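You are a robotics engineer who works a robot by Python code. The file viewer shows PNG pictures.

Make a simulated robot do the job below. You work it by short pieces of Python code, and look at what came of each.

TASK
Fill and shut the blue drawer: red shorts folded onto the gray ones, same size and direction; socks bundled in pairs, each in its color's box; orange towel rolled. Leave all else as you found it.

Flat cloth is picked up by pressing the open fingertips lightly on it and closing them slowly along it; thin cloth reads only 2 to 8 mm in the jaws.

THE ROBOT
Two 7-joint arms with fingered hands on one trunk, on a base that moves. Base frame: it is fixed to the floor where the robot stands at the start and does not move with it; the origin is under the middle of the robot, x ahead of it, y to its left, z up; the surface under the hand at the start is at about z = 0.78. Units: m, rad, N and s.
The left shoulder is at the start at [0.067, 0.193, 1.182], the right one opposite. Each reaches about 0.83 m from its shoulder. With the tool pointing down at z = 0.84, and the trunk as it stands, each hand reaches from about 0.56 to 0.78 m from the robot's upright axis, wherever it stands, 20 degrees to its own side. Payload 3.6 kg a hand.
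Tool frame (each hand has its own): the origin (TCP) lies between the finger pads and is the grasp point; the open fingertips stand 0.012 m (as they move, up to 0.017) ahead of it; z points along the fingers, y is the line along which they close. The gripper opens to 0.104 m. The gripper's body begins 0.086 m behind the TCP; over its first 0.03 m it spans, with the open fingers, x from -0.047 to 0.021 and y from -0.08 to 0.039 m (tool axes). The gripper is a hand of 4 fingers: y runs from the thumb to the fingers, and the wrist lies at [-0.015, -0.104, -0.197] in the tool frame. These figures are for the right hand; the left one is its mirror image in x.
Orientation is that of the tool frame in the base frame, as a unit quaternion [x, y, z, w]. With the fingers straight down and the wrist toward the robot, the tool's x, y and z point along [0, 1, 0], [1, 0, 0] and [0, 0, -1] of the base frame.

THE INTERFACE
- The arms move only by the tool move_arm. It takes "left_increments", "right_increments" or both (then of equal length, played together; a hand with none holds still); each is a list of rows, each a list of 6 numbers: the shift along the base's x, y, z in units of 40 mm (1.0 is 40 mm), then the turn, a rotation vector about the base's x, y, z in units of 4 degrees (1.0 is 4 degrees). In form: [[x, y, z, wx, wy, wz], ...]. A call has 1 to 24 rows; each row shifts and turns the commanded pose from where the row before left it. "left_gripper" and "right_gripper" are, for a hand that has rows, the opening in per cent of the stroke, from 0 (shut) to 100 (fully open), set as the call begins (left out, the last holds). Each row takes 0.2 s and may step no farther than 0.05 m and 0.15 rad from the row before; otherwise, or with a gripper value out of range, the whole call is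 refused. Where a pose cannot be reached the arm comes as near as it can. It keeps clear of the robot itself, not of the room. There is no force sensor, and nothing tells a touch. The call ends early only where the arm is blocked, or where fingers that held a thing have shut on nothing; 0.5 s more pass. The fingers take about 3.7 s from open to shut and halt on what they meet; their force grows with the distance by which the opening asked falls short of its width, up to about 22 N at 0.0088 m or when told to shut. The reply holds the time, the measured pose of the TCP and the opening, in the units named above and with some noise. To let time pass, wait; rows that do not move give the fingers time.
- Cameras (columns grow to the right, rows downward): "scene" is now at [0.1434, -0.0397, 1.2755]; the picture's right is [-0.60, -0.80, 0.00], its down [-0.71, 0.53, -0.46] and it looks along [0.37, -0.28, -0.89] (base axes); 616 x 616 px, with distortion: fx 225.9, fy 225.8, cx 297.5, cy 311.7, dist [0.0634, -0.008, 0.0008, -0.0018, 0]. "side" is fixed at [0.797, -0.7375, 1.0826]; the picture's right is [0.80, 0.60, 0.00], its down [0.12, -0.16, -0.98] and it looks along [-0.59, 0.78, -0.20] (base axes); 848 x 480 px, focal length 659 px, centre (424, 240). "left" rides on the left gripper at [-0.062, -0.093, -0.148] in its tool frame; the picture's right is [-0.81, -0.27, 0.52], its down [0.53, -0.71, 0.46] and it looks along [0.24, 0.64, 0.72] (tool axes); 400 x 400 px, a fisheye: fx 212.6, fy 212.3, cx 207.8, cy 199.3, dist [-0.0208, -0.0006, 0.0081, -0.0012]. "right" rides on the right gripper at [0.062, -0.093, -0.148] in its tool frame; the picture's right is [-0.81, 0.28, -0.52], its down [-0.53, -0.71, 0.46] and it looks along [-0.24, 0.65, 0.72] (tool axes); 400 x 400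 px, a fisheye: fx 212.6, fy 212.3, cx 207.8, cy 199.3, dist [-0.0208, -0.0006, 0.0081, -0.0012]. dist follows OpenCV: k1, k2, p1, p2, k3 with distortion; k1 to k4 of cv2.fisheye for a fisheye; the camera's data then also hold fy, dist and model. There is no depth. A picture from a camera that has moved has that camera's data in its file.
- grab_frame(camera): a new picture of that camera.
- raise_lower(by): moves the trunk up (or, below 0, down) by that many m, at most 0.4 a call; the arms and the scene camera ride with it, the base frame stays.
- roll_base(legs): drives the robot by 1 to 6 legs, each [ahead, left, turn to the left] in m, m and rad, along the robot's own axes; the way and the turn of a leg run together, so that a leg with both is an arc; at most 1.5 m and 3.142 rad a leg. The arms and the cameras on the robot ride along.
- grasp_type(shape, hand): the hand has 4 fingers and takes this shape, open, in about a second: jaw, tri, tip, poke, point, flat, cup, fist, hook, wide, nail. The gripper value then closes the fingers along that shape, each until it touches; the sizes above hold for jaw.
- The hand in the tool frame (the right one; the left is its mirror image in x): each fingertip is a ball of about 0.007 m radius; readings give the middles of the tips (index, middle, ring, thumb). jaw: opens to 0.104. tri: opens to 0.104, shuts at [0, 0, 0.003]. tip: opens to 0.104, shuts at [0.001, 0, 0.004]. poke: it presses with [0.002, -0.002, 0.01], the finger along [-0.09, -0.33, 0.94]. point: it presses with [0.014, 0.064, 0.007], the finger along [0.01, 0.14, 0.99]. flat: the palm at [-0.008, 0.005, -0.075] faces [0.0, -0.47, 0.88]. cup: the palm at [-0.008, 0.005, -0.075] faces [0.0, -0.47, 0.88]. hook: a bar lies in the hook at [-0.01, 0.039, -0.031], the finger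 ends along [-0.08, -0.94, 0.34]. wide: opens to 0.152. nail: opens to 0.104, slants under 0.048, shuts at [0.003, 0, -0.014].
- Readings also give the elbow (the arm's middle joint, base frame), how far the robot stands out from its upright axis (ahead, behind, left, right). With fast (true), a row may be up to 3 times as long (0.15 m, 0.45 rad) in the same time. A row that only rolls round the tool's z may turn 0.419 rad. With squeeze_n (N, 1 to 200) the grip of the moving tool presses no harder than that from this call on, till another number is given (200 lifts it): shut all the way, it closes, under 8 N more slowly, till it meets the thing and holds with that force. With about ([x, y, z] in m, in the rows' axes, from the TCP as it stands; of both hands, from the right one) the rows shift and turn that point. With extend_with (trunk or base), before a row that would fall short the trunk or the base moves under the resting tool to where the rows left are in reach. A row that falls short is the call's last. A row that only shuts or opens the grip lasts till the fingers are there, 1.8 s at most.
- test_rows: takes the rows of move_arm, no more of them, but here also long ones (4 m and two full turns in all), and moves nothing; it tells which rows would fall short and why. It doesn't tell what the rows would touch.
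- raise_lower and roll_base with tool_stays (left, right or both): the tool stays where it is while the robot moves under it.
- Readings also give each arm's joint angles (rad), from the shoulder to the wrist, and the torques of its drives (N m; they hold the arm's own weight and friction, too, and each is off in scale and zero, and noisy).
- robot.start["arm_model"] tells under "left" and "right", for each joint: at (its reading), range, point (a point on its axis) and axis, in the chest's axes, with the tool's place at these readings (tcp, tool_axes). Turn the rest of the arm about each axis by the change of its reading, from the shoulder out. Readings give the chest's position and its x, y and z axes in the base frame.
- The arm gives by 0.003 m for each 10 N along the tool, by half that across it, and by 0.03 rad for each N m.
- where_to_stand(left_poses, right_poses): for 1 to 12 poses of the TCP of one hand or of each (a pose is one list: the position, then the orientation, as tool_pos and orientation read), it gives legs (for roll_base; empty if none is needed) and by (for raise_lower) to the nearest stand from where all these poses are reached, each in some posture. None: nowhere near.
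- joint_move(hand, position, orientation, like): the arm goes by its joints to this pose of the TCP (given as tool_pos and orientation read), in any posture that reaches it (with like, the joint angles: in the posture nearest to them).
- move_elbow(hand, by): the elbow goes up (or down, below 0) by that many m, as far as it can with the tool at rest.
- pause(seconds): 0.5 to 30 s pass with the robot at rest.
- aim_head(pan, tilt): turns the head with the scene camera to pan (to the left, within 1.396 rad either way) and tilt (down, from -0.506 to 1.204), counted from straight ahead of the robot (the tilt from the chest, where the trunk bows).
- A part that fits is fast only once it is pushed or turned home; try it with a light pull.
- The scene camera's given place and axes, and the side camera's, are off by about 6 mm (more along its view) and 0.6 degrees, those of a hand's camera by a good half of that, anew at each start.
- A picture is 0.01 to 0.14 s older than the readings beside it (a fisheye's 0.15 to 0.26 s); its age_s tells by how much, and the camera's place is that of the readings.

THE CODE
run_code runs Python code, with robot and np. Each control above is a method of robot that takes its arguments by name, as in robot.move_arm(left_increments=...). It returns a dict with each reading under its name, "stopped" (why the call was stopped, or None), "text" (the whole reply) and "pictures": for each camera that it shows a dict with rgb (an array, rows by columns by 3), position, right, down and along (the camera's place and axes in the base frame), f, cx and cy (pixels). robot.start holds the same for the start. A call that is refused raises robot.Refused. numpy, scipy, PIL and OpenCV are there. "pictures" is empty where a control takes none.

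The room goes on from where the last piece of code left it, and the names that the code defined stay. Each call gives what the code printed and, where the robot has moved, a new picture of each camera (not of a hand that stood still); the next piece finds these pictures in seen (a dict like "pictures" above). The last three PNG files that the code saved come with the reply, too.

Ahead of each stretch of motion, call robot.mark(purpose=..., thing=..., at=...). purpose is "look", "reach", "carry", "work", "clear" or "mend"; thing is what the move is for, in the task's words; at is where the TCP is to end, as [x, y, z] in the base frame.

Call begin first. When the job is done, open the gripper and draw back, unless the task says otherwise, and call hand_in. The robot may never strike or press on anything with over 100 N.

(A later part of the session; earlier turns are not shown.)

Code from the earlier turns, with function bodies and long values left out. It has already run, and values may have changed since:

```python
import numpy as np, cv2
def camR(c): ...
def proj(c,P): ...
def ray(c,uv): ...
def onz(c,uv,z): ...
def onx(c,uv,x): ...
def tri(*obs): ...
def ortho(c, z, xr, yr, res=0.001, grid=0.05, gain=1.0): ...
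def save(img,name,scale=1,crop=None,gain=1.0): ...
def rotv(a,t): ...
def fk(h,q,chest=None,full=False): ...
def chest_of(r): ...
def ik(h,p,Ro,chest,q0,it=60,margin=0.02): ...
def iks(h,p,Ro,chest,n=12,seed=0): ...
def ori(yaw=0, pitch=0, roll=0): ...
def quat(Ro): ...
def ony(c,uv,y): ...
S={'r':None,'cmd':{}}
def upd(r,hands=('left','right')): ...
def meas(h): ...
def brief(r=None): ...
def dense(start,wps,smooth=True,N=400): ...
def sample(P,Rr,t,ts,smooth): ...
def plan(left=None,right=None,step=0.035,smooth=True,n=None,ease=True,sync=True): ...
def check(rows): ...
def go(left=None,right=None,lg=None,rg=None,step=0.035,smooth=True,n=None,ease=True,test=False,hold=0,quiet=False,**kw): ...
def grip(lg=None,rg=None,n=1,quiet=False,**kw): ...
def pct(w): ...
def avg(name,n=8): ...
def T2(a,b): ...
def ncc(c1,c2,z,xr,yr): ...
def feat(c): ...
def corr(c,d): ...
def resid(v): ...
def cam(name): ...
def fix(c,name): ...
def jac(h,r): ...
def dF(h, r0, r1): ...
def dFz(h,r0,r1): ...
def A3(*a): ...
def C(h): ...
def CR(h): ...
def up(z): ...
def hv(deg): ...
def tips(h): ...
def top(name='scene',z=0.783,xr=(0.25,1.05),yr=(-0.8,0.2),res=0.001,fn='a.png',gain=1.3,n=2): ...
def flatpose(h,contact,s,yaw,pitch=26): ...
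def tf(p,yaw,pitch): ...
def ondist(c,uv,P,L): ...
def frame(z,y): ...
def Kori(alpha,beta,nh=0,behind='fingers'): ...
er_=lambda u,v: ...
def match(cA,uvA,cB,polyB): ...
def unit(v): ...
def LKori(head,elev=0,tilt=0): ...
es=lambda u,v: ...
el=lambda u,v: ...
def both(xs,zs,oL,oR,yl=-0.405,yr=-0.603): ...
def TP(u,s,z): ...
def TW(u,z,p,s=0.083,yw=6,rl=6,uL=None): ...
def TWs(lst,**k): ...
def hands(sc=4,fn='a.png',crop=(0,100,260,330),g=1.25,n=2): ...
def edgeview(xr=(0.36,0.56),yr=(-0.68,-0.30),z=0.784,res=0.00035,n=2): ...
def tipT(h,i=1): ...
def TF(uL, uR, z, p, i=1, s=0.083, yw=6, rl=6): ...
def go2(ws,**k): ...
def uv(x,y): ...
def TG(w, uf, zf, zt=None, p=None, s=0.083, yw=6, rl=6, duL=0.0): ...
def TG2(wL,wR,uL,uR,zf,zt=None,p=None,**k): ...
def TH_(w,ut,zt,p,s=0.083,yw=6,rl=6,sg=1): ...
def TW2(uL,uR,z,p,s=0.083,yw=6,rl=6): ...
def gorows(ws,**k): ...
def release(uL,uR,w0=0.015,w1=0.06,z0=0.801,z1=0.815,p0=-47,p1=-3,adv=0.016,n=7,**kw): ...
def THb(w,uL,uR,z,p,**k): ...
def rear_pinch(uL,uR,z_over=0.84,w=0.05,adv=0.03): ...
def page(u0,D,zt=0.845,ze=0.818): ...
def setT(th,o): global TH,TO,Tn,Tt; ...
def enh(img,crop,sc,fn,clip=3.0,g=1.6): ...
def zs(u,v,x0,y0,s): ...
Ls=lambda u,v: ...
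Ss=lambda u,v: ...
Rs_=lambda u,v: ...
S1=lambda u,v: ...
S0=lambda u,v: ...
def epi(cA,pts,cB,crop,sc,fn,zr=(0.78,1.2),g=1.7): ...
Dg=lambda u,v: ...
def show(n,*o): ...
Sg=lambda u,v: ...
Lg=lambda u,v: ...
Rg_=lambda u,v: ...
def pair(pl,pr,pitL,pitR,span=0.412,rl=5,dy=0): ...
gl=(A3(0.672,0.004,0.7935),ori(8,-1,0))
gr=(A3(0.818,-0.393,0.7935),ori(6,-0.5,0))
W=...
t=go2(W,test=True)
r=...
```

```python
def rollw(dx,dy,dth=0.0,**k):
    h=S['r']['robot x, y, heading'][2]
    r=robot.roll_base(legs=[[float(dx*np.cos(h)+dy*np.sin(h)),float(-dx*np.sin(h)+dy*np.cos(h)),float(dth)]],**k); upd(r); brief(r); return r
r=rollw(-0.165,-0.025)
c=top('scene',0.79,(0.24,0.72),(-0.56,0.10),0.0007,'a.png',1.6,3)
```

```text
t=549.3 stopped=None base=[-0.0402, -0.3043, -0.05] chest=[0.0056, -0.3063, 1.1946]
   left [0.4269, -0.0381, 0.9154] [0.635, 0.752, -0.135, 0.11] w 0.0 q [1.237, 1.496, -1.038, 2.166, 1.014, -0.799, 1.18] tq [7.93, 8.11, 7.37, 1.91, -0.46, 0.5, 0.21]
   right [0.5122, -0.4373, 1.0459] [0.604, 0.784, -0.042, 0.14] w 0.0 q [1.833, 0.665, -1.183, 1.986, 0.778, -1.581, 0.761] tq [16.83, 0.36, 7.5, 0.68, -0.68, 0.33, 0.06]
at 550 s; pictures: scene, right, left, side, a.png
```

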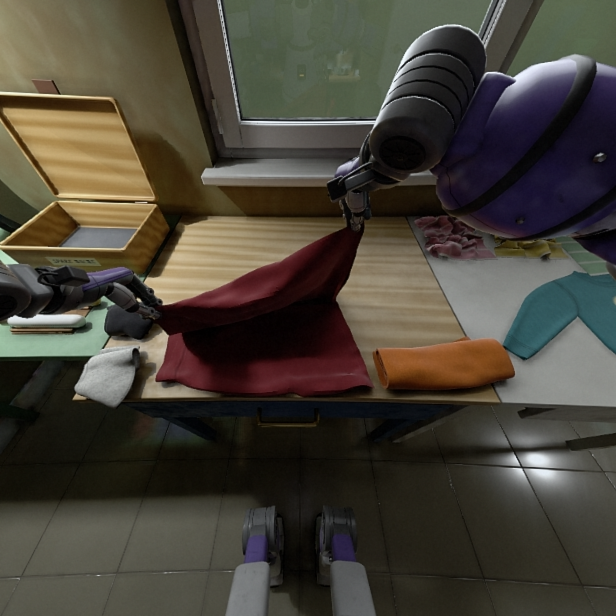

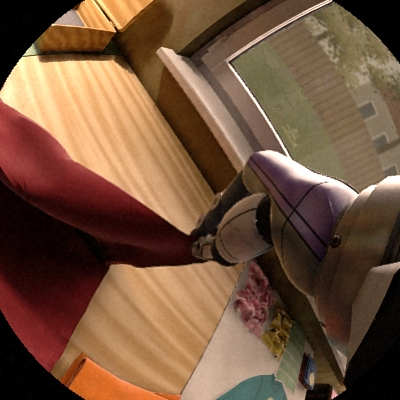

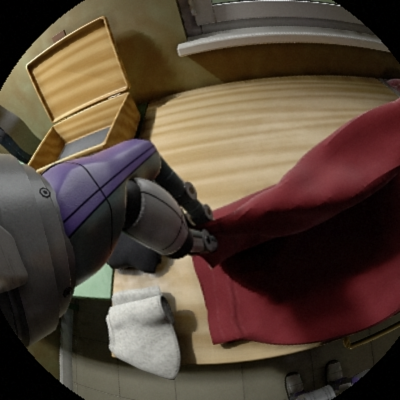

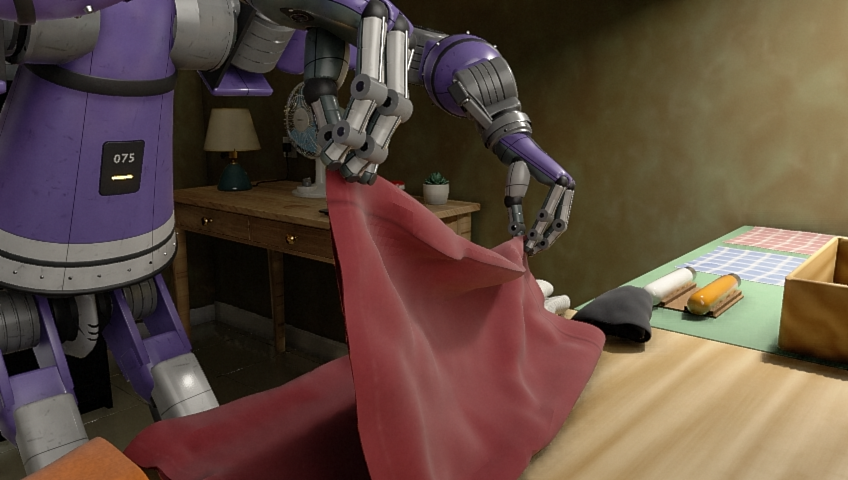

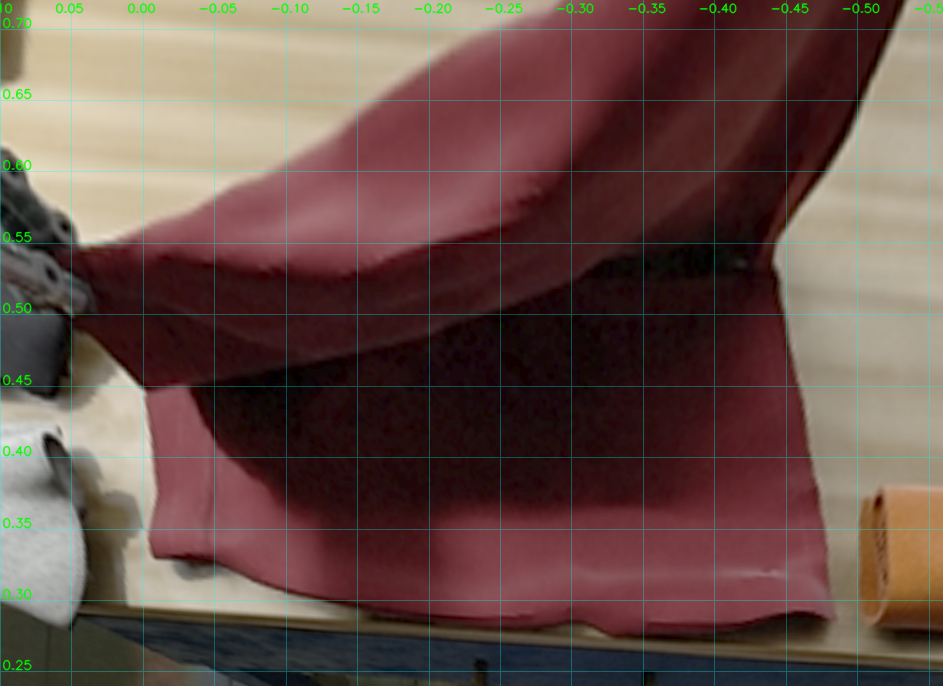

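```python
W=[pair((0.39,-0.033,0.882),(0.415,-0.457,0.965),20,26,span=0.435,rl=2),pair((0.355,-0.03,0.84),(0.325,-0.464,0.862),38,42,span=0.438,rl=3)]
t=go2(W,test=True)
if 'every row' in t['text']:
    r=go2(W,step=0.026,quiet=True)
    c=avg('scene',3); enh(c,(110,250,420,430),3.4,'a.png',clip=2,g=1.7)
    hands(crop=(0,100,260,400),sc=3,g=1.7)
```

```text
rows 8 right hand would fall short: row 4, 5, 6, 7, 8 (row 4: joint 4 at its end (1 is at the shoulder); short by 0.01 m and 0.035 rad; another posture of the arm reaches the last pose; with extend_with the robot looks for a place from which the rows are in reach)
left fingertips at the last pose, as now bent (base frame): [[0.361, -0.037, 0.839], [0.363, -0.017, 0.836], [0.358, -0.001, 0.836], [0.35, -0.029, 0.831]]
right fingertips at the last pose, as now bent (base frame): [[0.333, -0.459, 0.861], [0.333, -0.477, 0.861], [0.325, -0.492, 0.861], [0.323, -0.464, 0.853]]
at 551 s; pictures: scene, side
```

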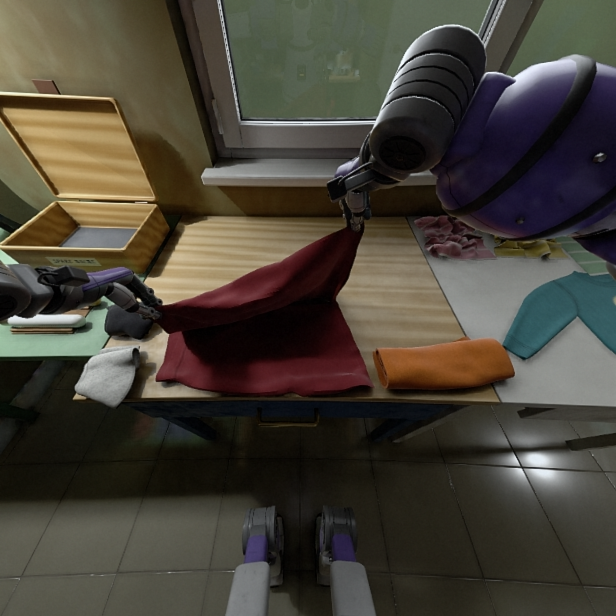

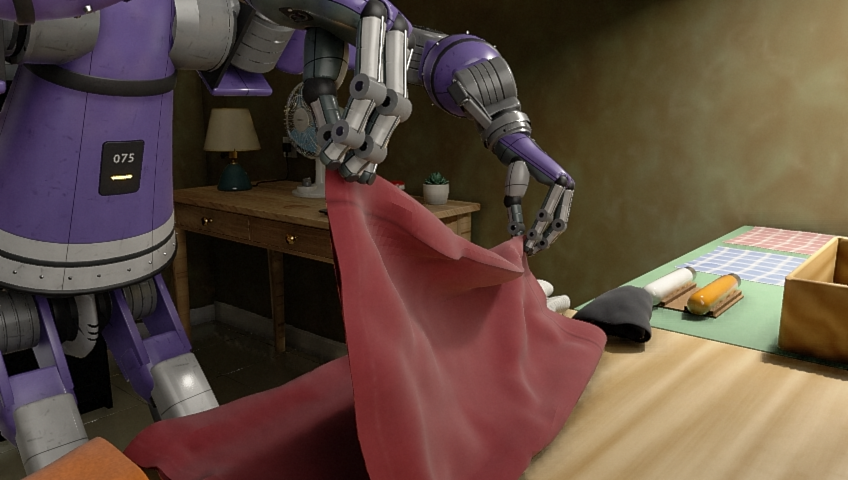

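```python
r=rollw(-0.08,0.0,tool_stays='both')
t=go2(W,test=True)
if 'every row' in t['text']:
    r=go2(W,step=0.026,quiet=True)
    c=avg('scene',3); enh(c,(130,230,420,410),3.6,'a.png',clip=2,g=1.7)
    hands(crop=(0,100,260,400),sc=3,g=1.7)
```

```text
t=553.3 stopped=None base=[-0.1215, -0.3032, -0.046] chest=[-0.0724, -0.3059, 1.1946]
   left [0.4287, -0.038, 0.9146] [0.635, 0.752, -0.135, 0.109] w 0.0 q [1.33, 1.246, -0.991, 1.866, 1.101, -0.913, 0.976] tq [10.35, 7.62, 8.02, 2.58, -0.28, 0.58, 0.18]
   right [0.514, -0.437, 1.0447] [0.604, 0.784, -0.043, 0.14] w 0.0 q [1.855, 0.532, -1.182, 1.625, 0.761, -1.429, 0.583] tq [18.86, 0.54, 7.78, 1.13, -0.59, 0.47, 0.02]
rows 8 every row is in reach
left fingertips at the last pose, as now bent (base frame): [[0.36, -0.037, 0.84], [0.362, -0.017, 0.837], [0.357, -0.001, 0.837], [0.35, -0.029, 0.831]]
right fingertips at the last pose, as now bent (base frame): [[0.332, -0.459, 0.862], [0.332, -0.477, 0.862], [0.324, -0.493, 0.862], [0.322, -0.465, 0.854]]
at 557 s; pictures: scene, right, left, side, a.png, b.png, c.png
```

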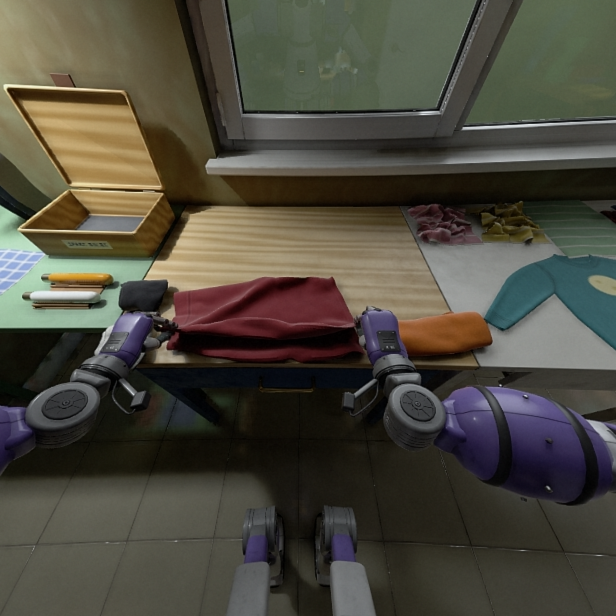

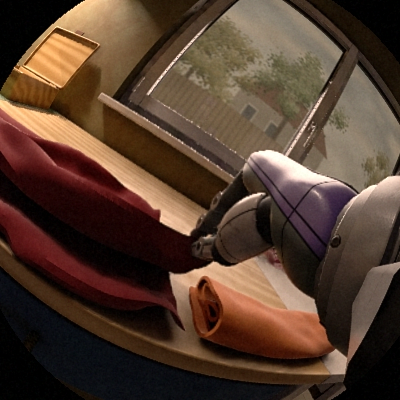

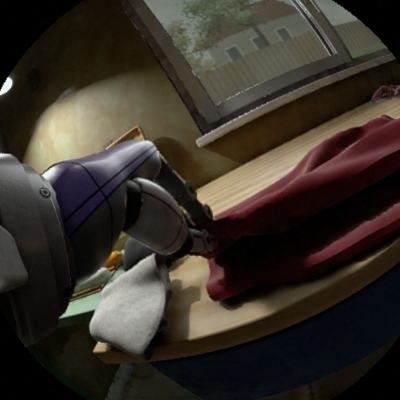

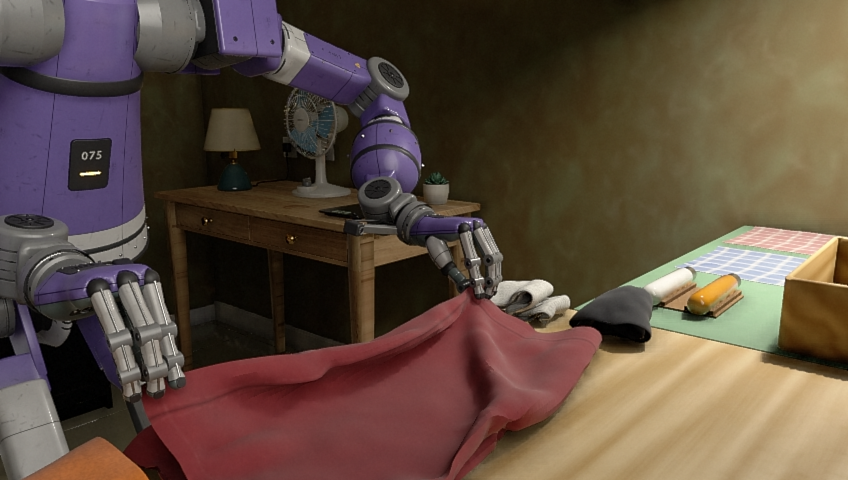

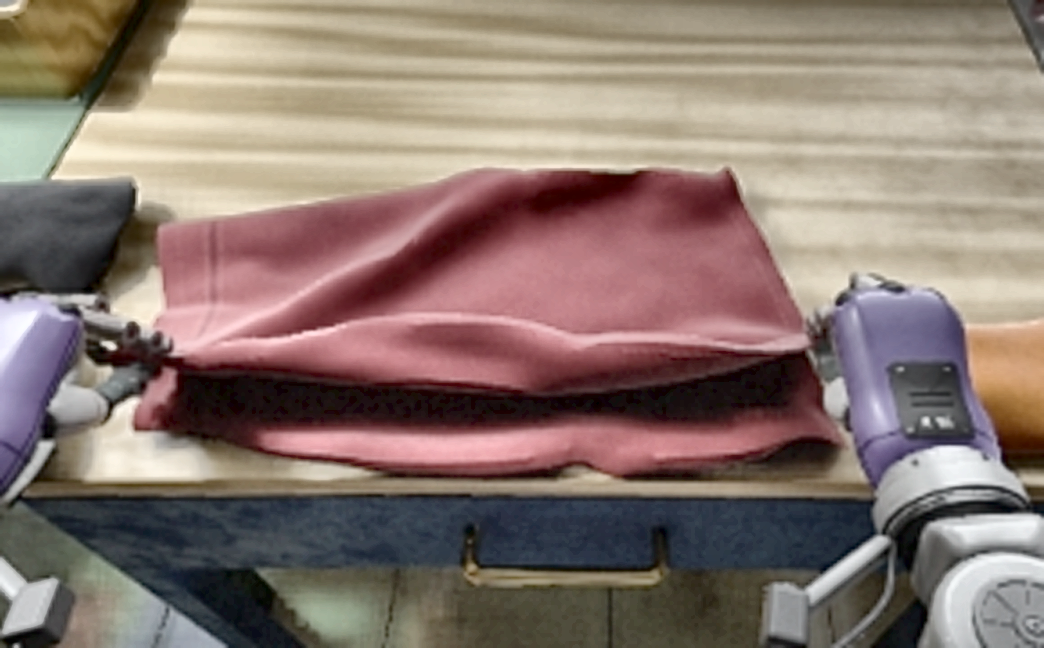

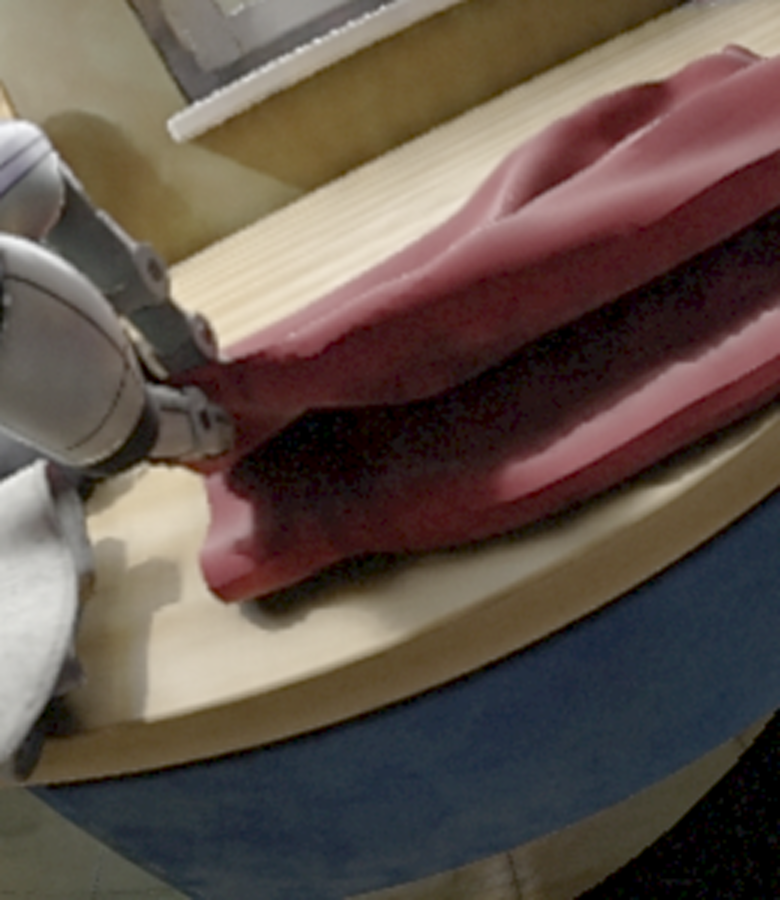

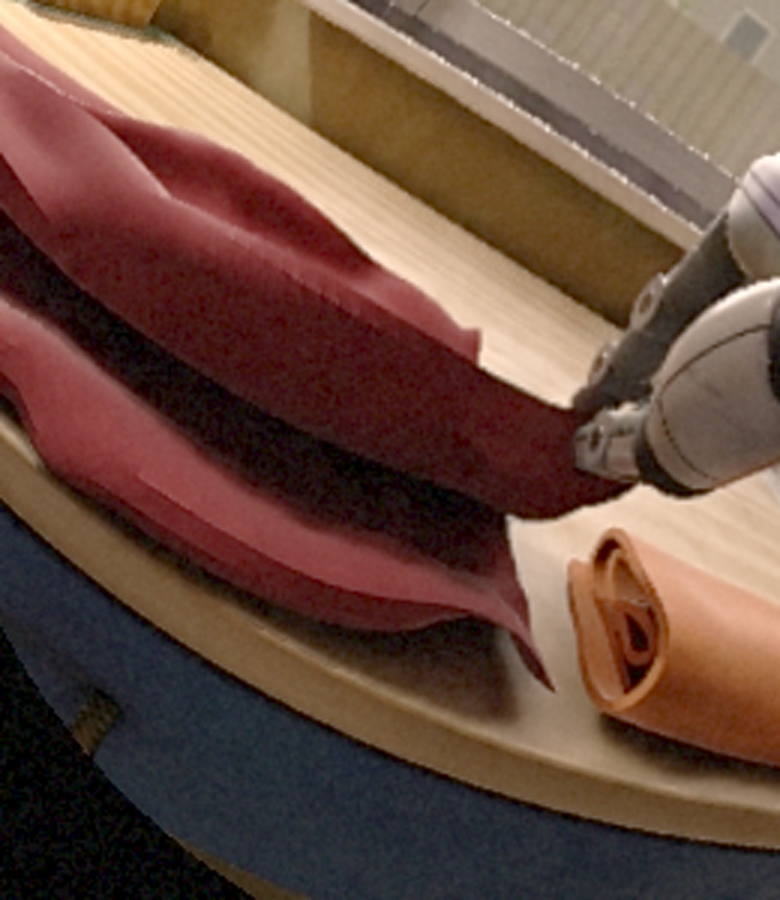

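```python
W=[pair((0.345,-0.028,0.836),(0.308,-0.468,0.842),56,58,span=0.448,rl=3)]
t=go2(W,test=True)
if 'every row' in t['text']:
    r=go2(W,n=4,quiet=True)
    c=avg('scene',3); enh(c,(130,230,420,410),3.6,'a.png',clip=2,g=1.7)
    hands(crop=(0,100,260,400),sc=3,g=1.7)
```

```text
rows 3 every row is in reach
left fingertips at the last pose, as now bent (base frame): [[0.35, -0.033, 0.837], [0.352, -0.013, 0.834], [0.348, 0.003, 0.834], [0.343, -0.025, 0.827]]
right fingertips at the last pose, as now bent (base frame): [[0.314, -0.465, 0.843], [0.313, -0.483, 0.843], [0.306, -0.499, 0.841], [0.307, -0.47, 0.833]]
at 559 s; pictures: scene, right, left, side, a.png, b.png, c.png
```

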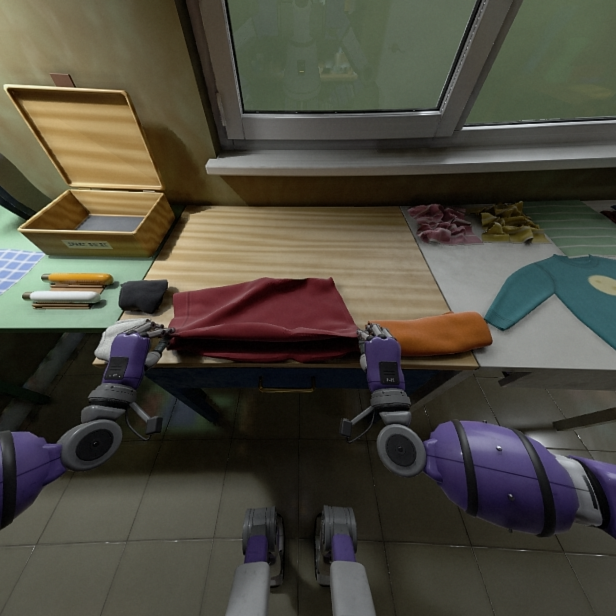

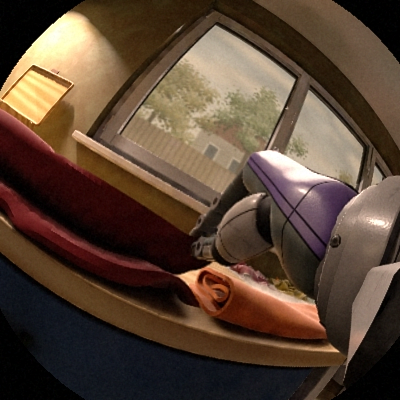

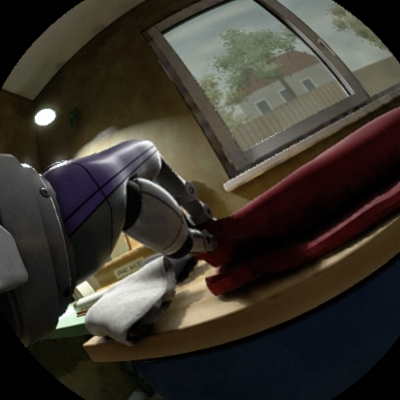

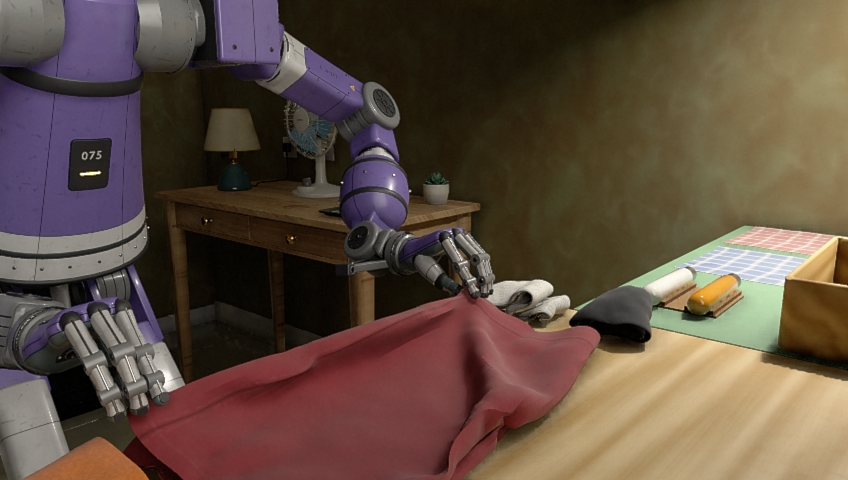

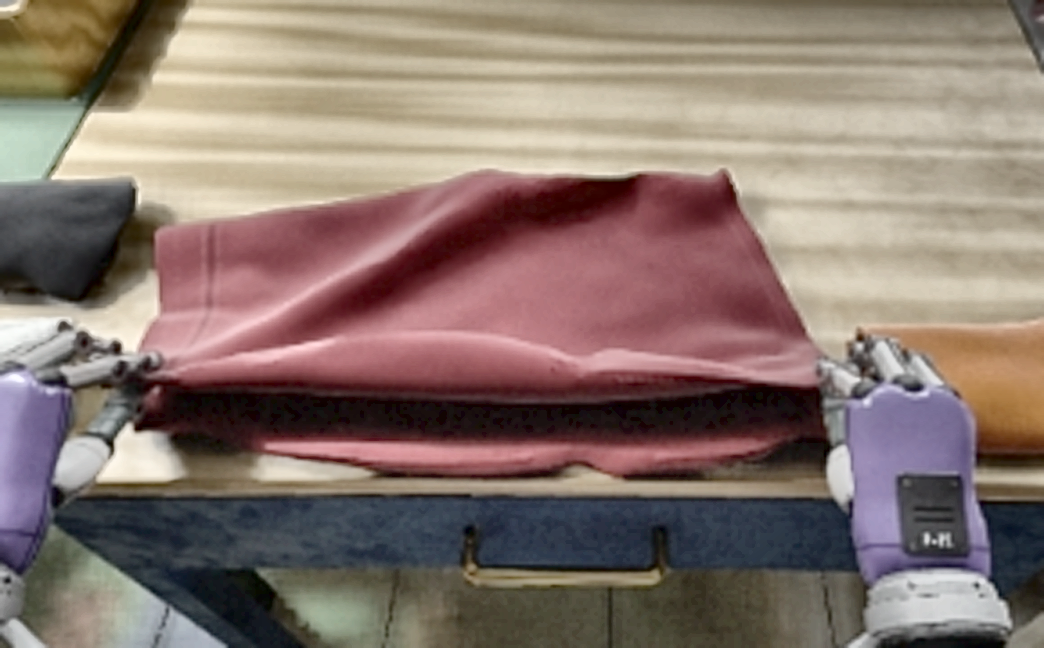

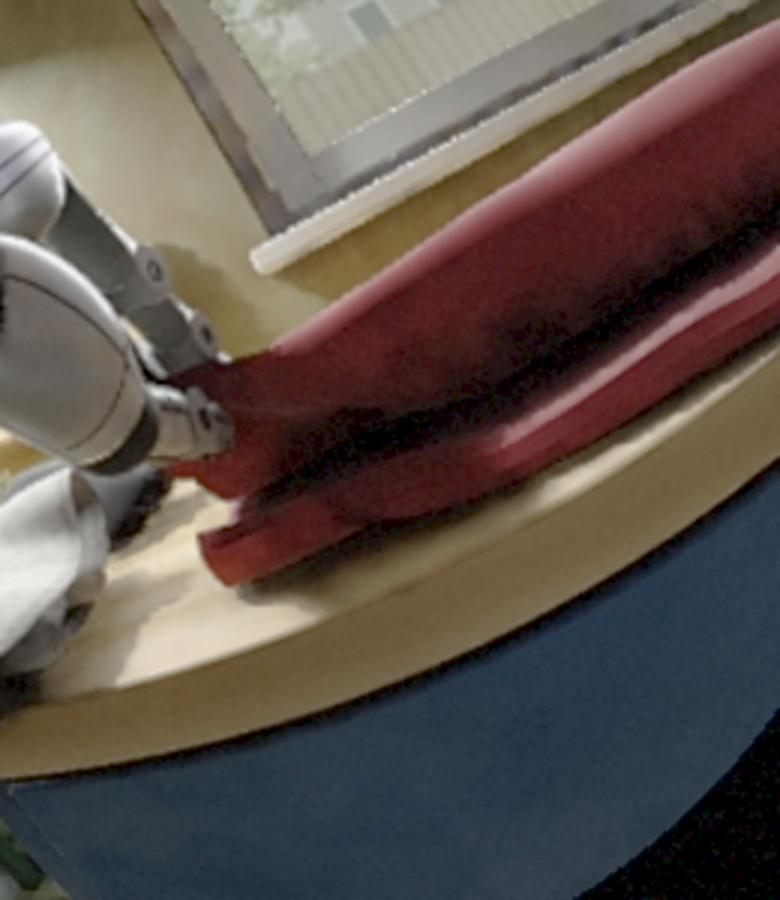

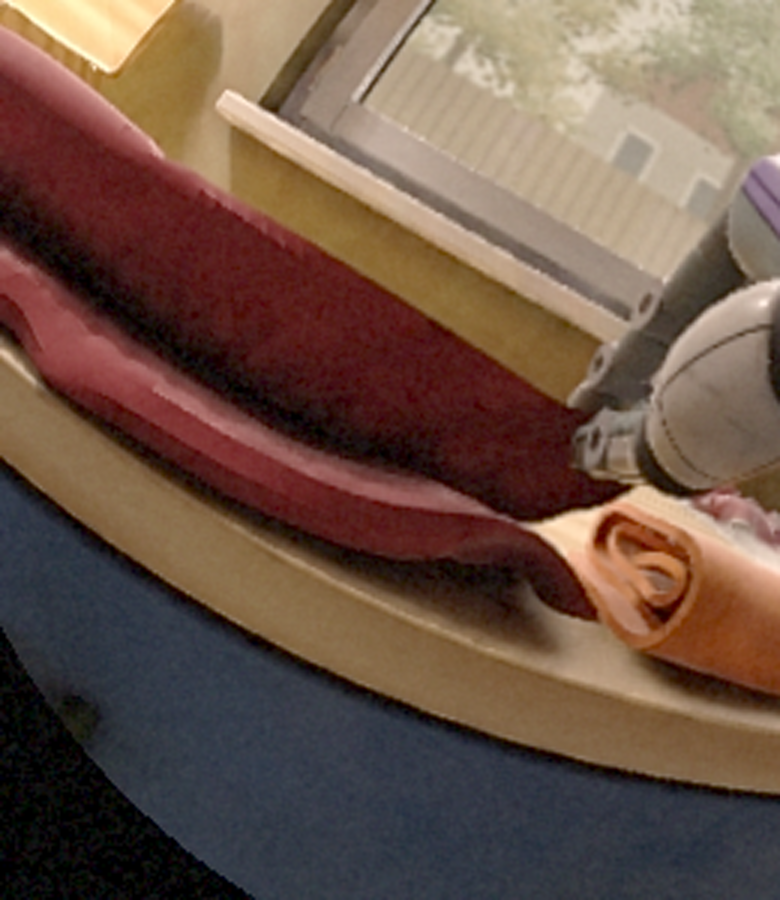

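```python
w1=pair((0.349,-0.03,0.818),(0.311,-0.463,0.818),48,48,span=0.436,rl=3)
w2=pair((0.343,-0.03,0.824),(0.305,-0.463,0.824),45,45,span=0.436,rl=3)
w3=pair((0.315,-0.035,0.85),(0.28,-0.458,0.85),38,38,span=0.425,rl=3)
t=go2([w1,w2,w3],test=True)
if 'every row' in t['text']:
    r=go2([w1],n=3,quiet=True)
    robot.mark(purpose='clear',thing='red shorts',at=[0.30,-0.245,0.85])
    r=go2([w2],n=3,lg=pct(0.04),rg=pct(0.04),quiet=True)
    r=go2([w3],n=3,quiet=True)
    cl,cr=hands(crop=(0,100,260,400),sc=3,g=1.7)
    c=top('scene',0.795,(0.24,0.62),(-0.56,0.08),0.0006,'a.png',1.6,4)
```

```text
rows 4 every row is in reach
left fingertips at the last pose, as now bent (base frame): [[0.32, -0.043, 0.849], [0.321, -0.023, 0.847], [0.317, -0.007, 0.848], [0.31, -0.034, 0.842]]
right fingertips at the last pose, as now bent (base frame): [[0.287, -0.452, 0.849], [0.285, -0.47, 0.849], [0.279, -0.486, 0.848], [0.276, -0.457, 0.842]]
at 562 s; pictures: scene, right, left, side, b.png, c.png, a.png
```

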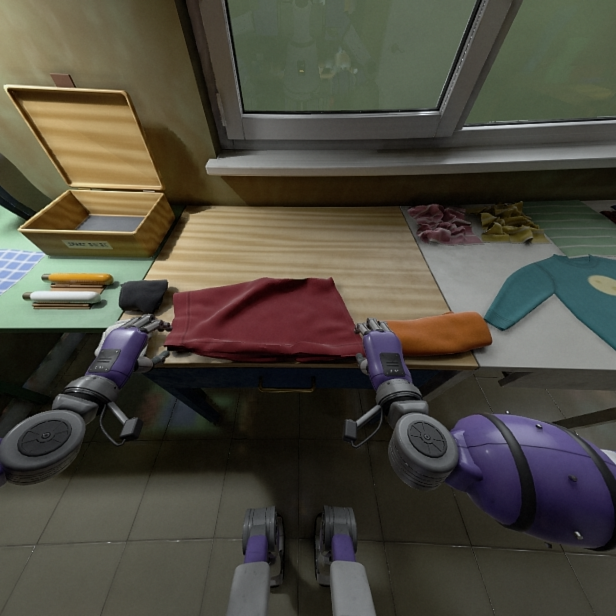

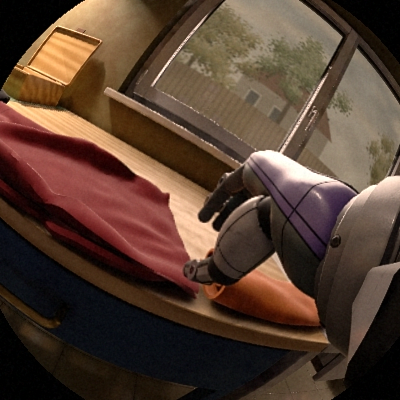

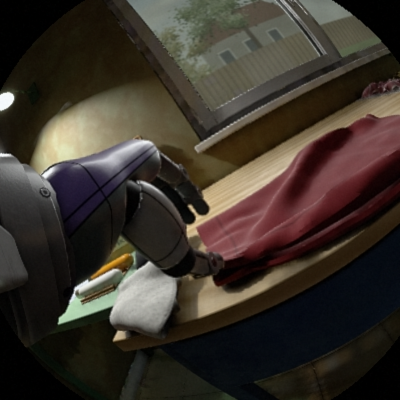

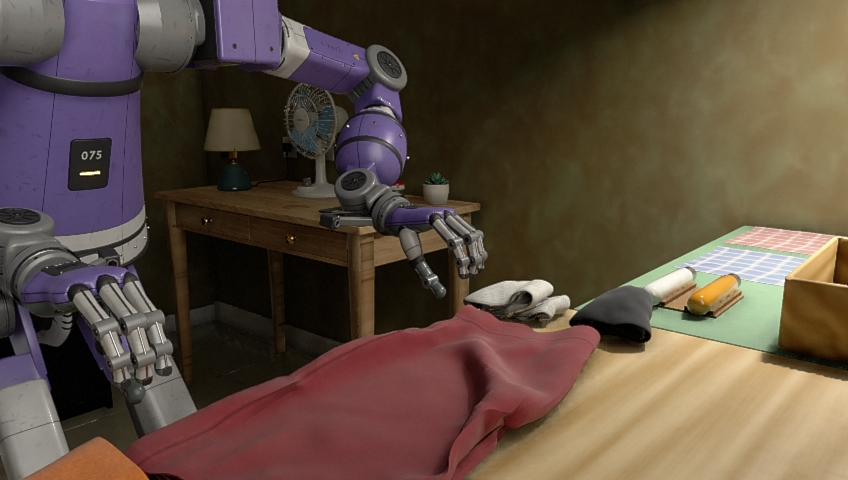

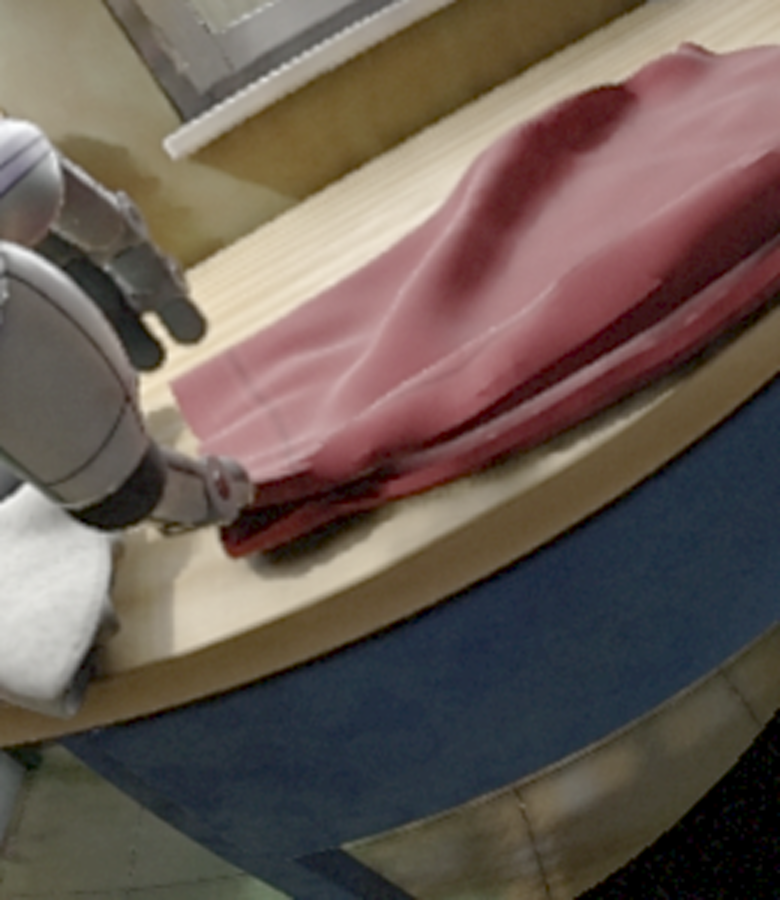

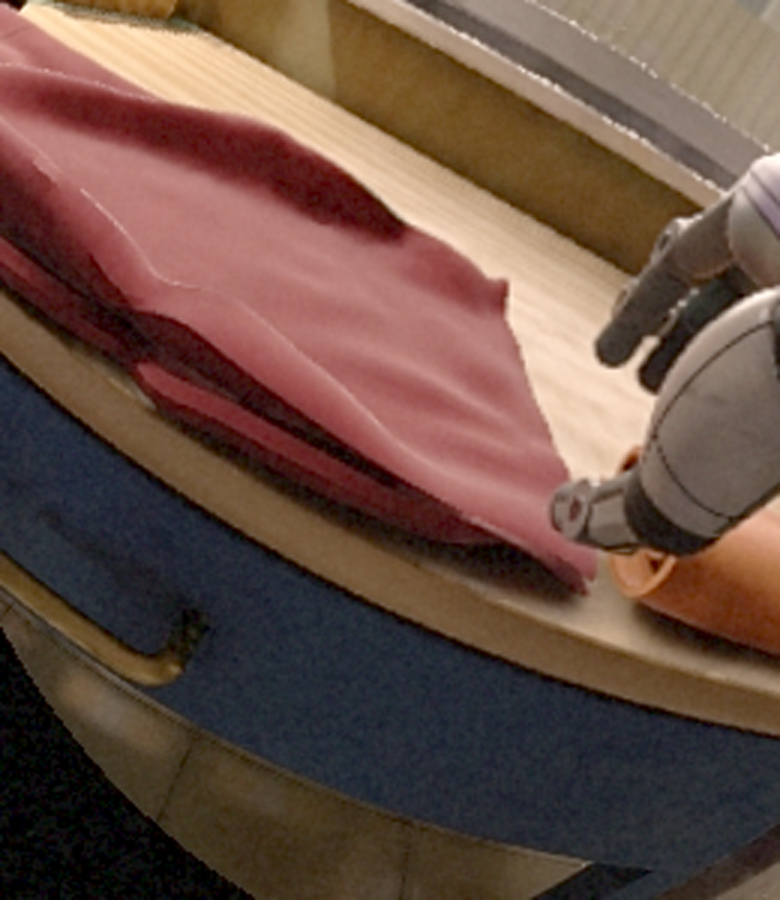

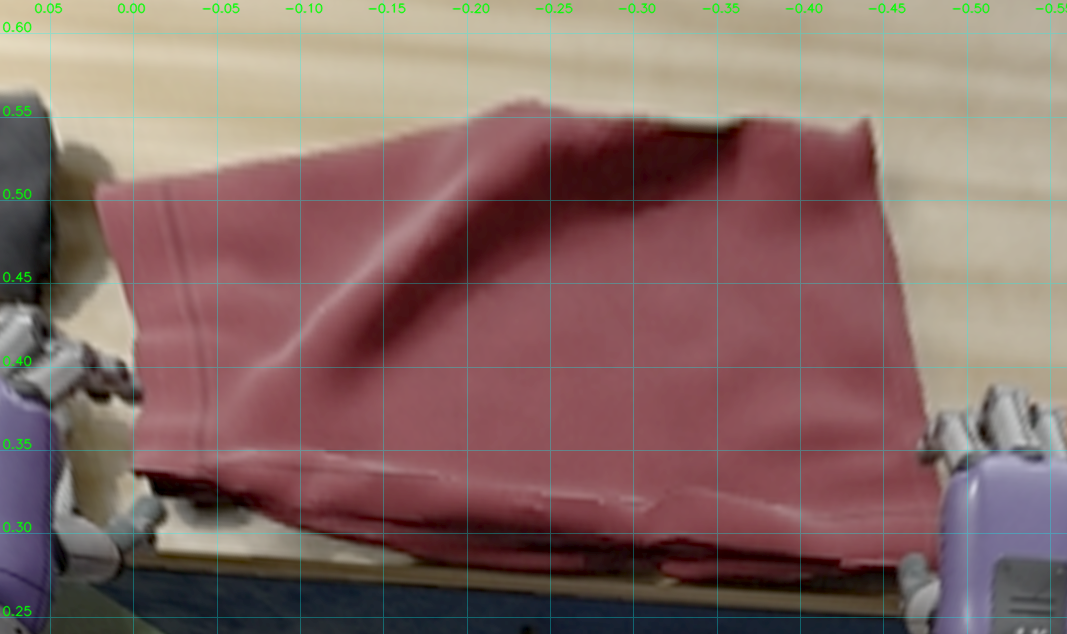

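```python
HF=avg('scene',4)
robot.mark(purpose='reach',thing='blue drawer',at=[0.2485,-0.292,0.69])
r=go(left=[(A3(0.29,-0.05,0.895),ori(-3,28,0))],right=[(A3(0.25,-0.52,0.86),ori(-3,48,0))],n=3,rg=pct(0.036),quiet=True)
r=rollw(-0.16,0.305)
c=avg('scene',4); cr=avg('right',4)
save(c,'a.png',4,crop=(300,280,560,440),gain=1.6); save(cr,'b.png',2.5,gain=1.5)
print(proj(c,A3(0.2485,-0.292,0.69)),proj(cr,A3(0.2485,-0.292,0.69)))
```

```text
t=566.6 stopped=None base=[-0.2807, 0.0033, -0.051] chest=[-0.2304, -0.0012, 1.1941]
   left [0.134, 0.2546, 0.8948] [0.704, 0.667, 0.166, 0.177] w 0.0406 q [0.553, 1.578, -0.93, 2.512, -0.496, -0.991, 1.862] tq [4.77, 9.58, 4.81, 3.98, -0.85, -0.31, 0.24]
   right [0.0924, -0.2156, 0.86] [0.664, 0.628, 0.28, 0.294] w 0.0355 q [0.735, 1.161, -1.477, 2.339, -1.169, -1.374, 1.92] tq [4.51, 5.16, 3.29, 4.83, -0.79, -0.38, 0.02]
[383.64289419 331.37507167] [168.87728705 302.24654143]
at 567 s; pictures: scene, right, left, side, a.png, b.png
```

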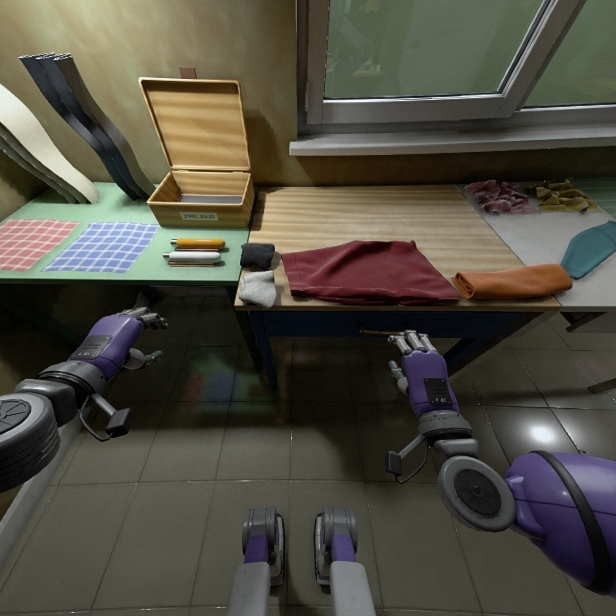

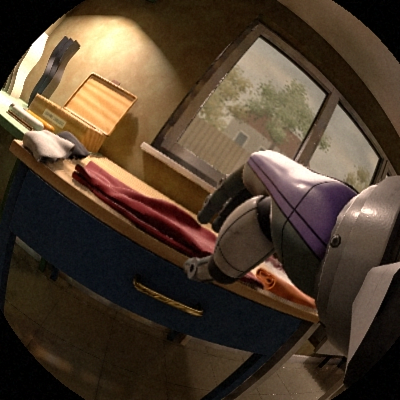

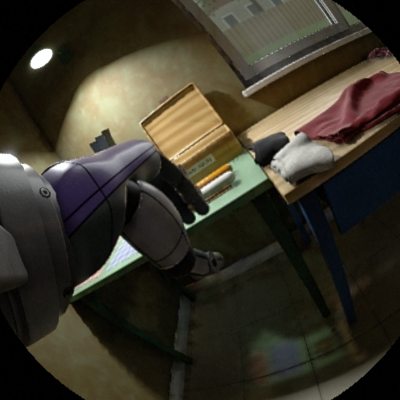

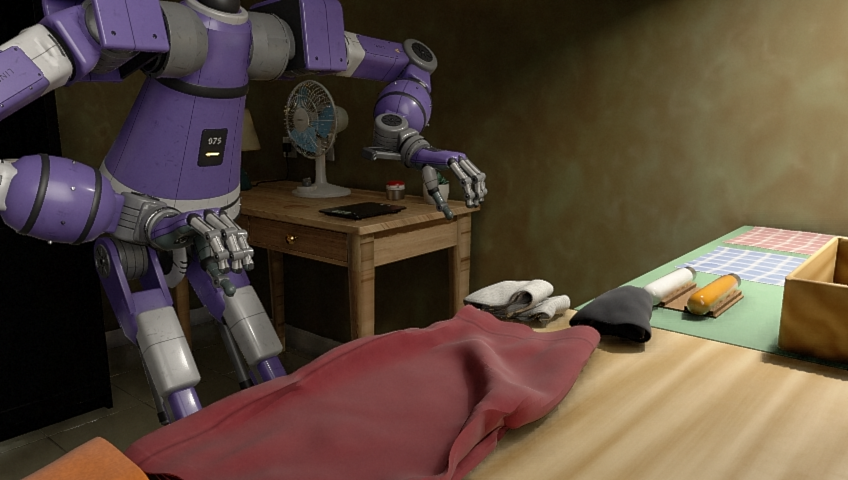

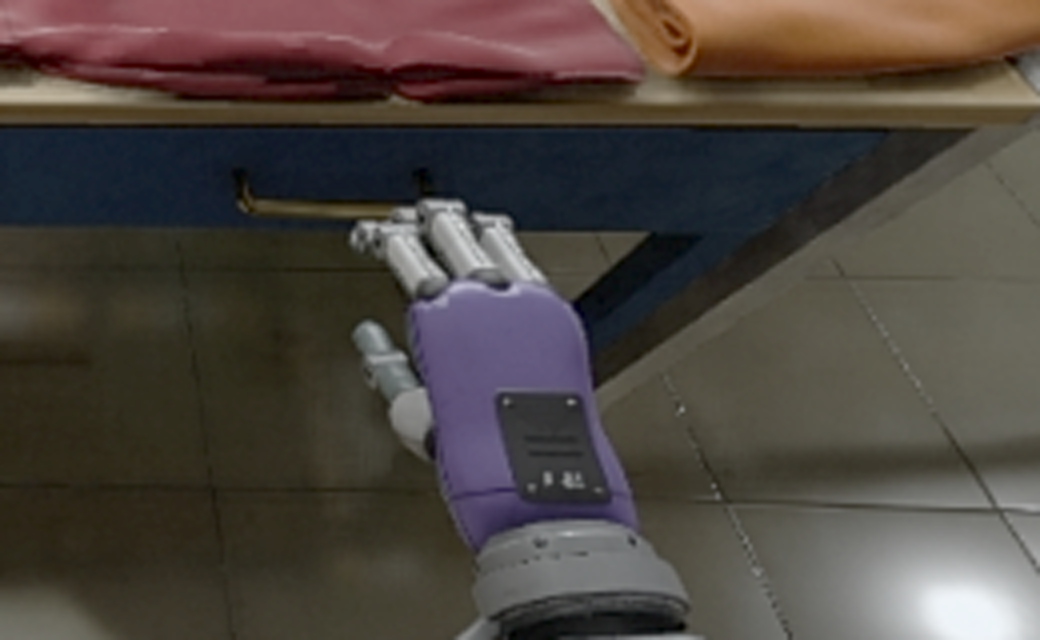

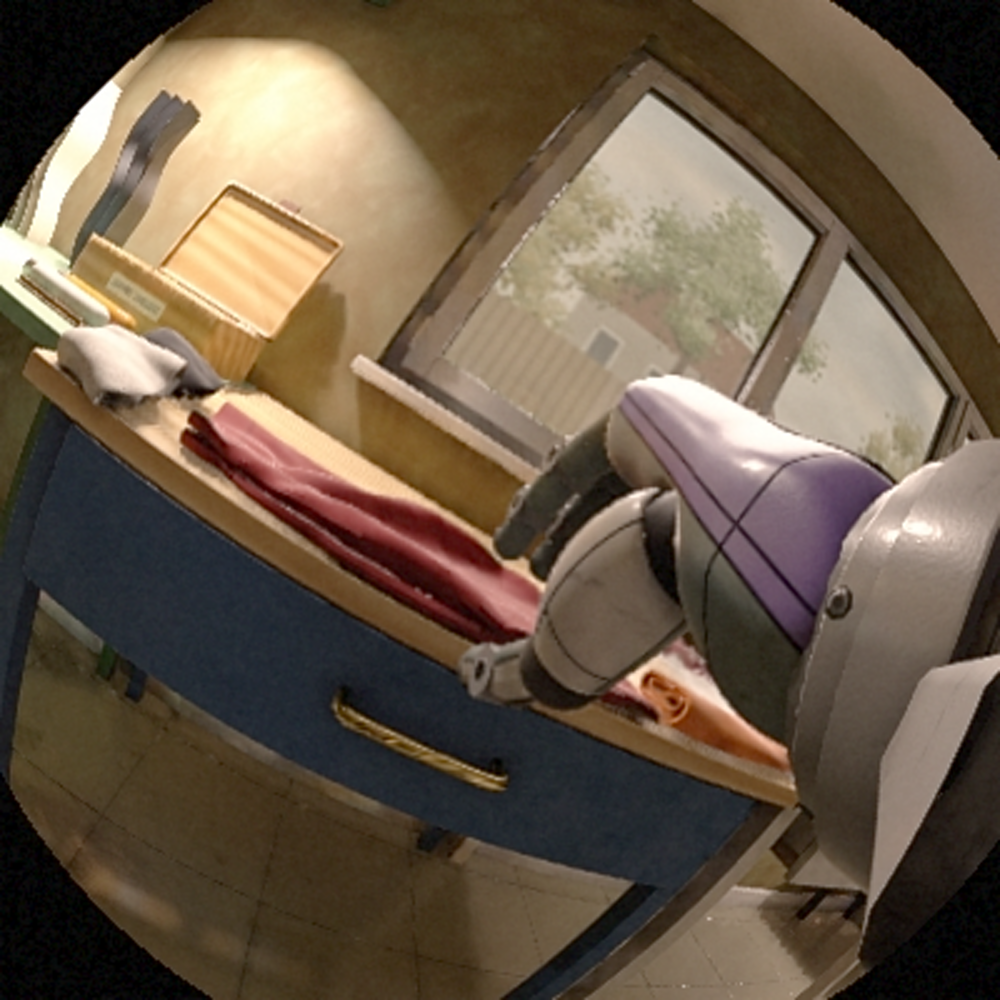

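```python
Hh=A3(0.2485,-0.287,0.690); Rh=ori(-3,55,0); zh=Rh[:,2]
wr=[(Hh-0.075*zh+up(0.01),Rh),(Hh-0.03*zh,Rh),(Hh+0.003*zh,Rh)]
t=go(right=wr,test=True)
if 'every row' in t['text']:
    r=go(right=wr[:2],step=0.035,quiet=True); r=go(right=wr[2:],step=0.014,quiet=True)
    cr=avg('right',2); save(cr,'a.png',4,crop=(90,150,310,350),gain=1.7)
    r=grip(rg=0,squeeze_n=200); cr=avg('right',2); save(cr,'b.png',4,crop=(90,150,310,350),gain=1.7); print(tips('right'))
```

```text
rows 8 every row is in reach
right fingertips at the last pose, as now bent (base frame): [[0.269, -0.282, 0.706], [0.268, -0.299, 0.706], [0.265, -0.316, 0.708], [0.238, -0.286, 0.665]]
t=571.8 stopped=None base=[-0.2807, 0.0035, -0.051] chest=[-0.2296, -0.0015, 1.1943]
   left [0.1346, 0.2544, 0.8944] [0.704, 0.667, 0.166, 0.177] w 0.0406 q [0.552, 1.578, -0.932, 2.51, -0.497, -0.991, 1.862] tq [5.11, 10.59, 4.76, 4.45, -0.78, -0.28, 0.19]
   right [0.2512, -0.2878, 0.6853] [0.643, 0.613, 0.318, 0.333] w 0.0 q [0.902, 0.677, -1.45, 1.093, -1.454, -1.094, 2.679] tq [11.27, 3.53, 3.99, 2.49, -0.85, -1.92, 0.21]
[[ 0.2573 -0.2815  0.6886]
 [ 0.2539 -0.2992  0.6871]
 [ 0.2526 -0.3144  0.6894]
 [ 0.2512 -0.288   0.6819]]
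at 572 s; pictures: scene, right, side, a.png, b.png
```

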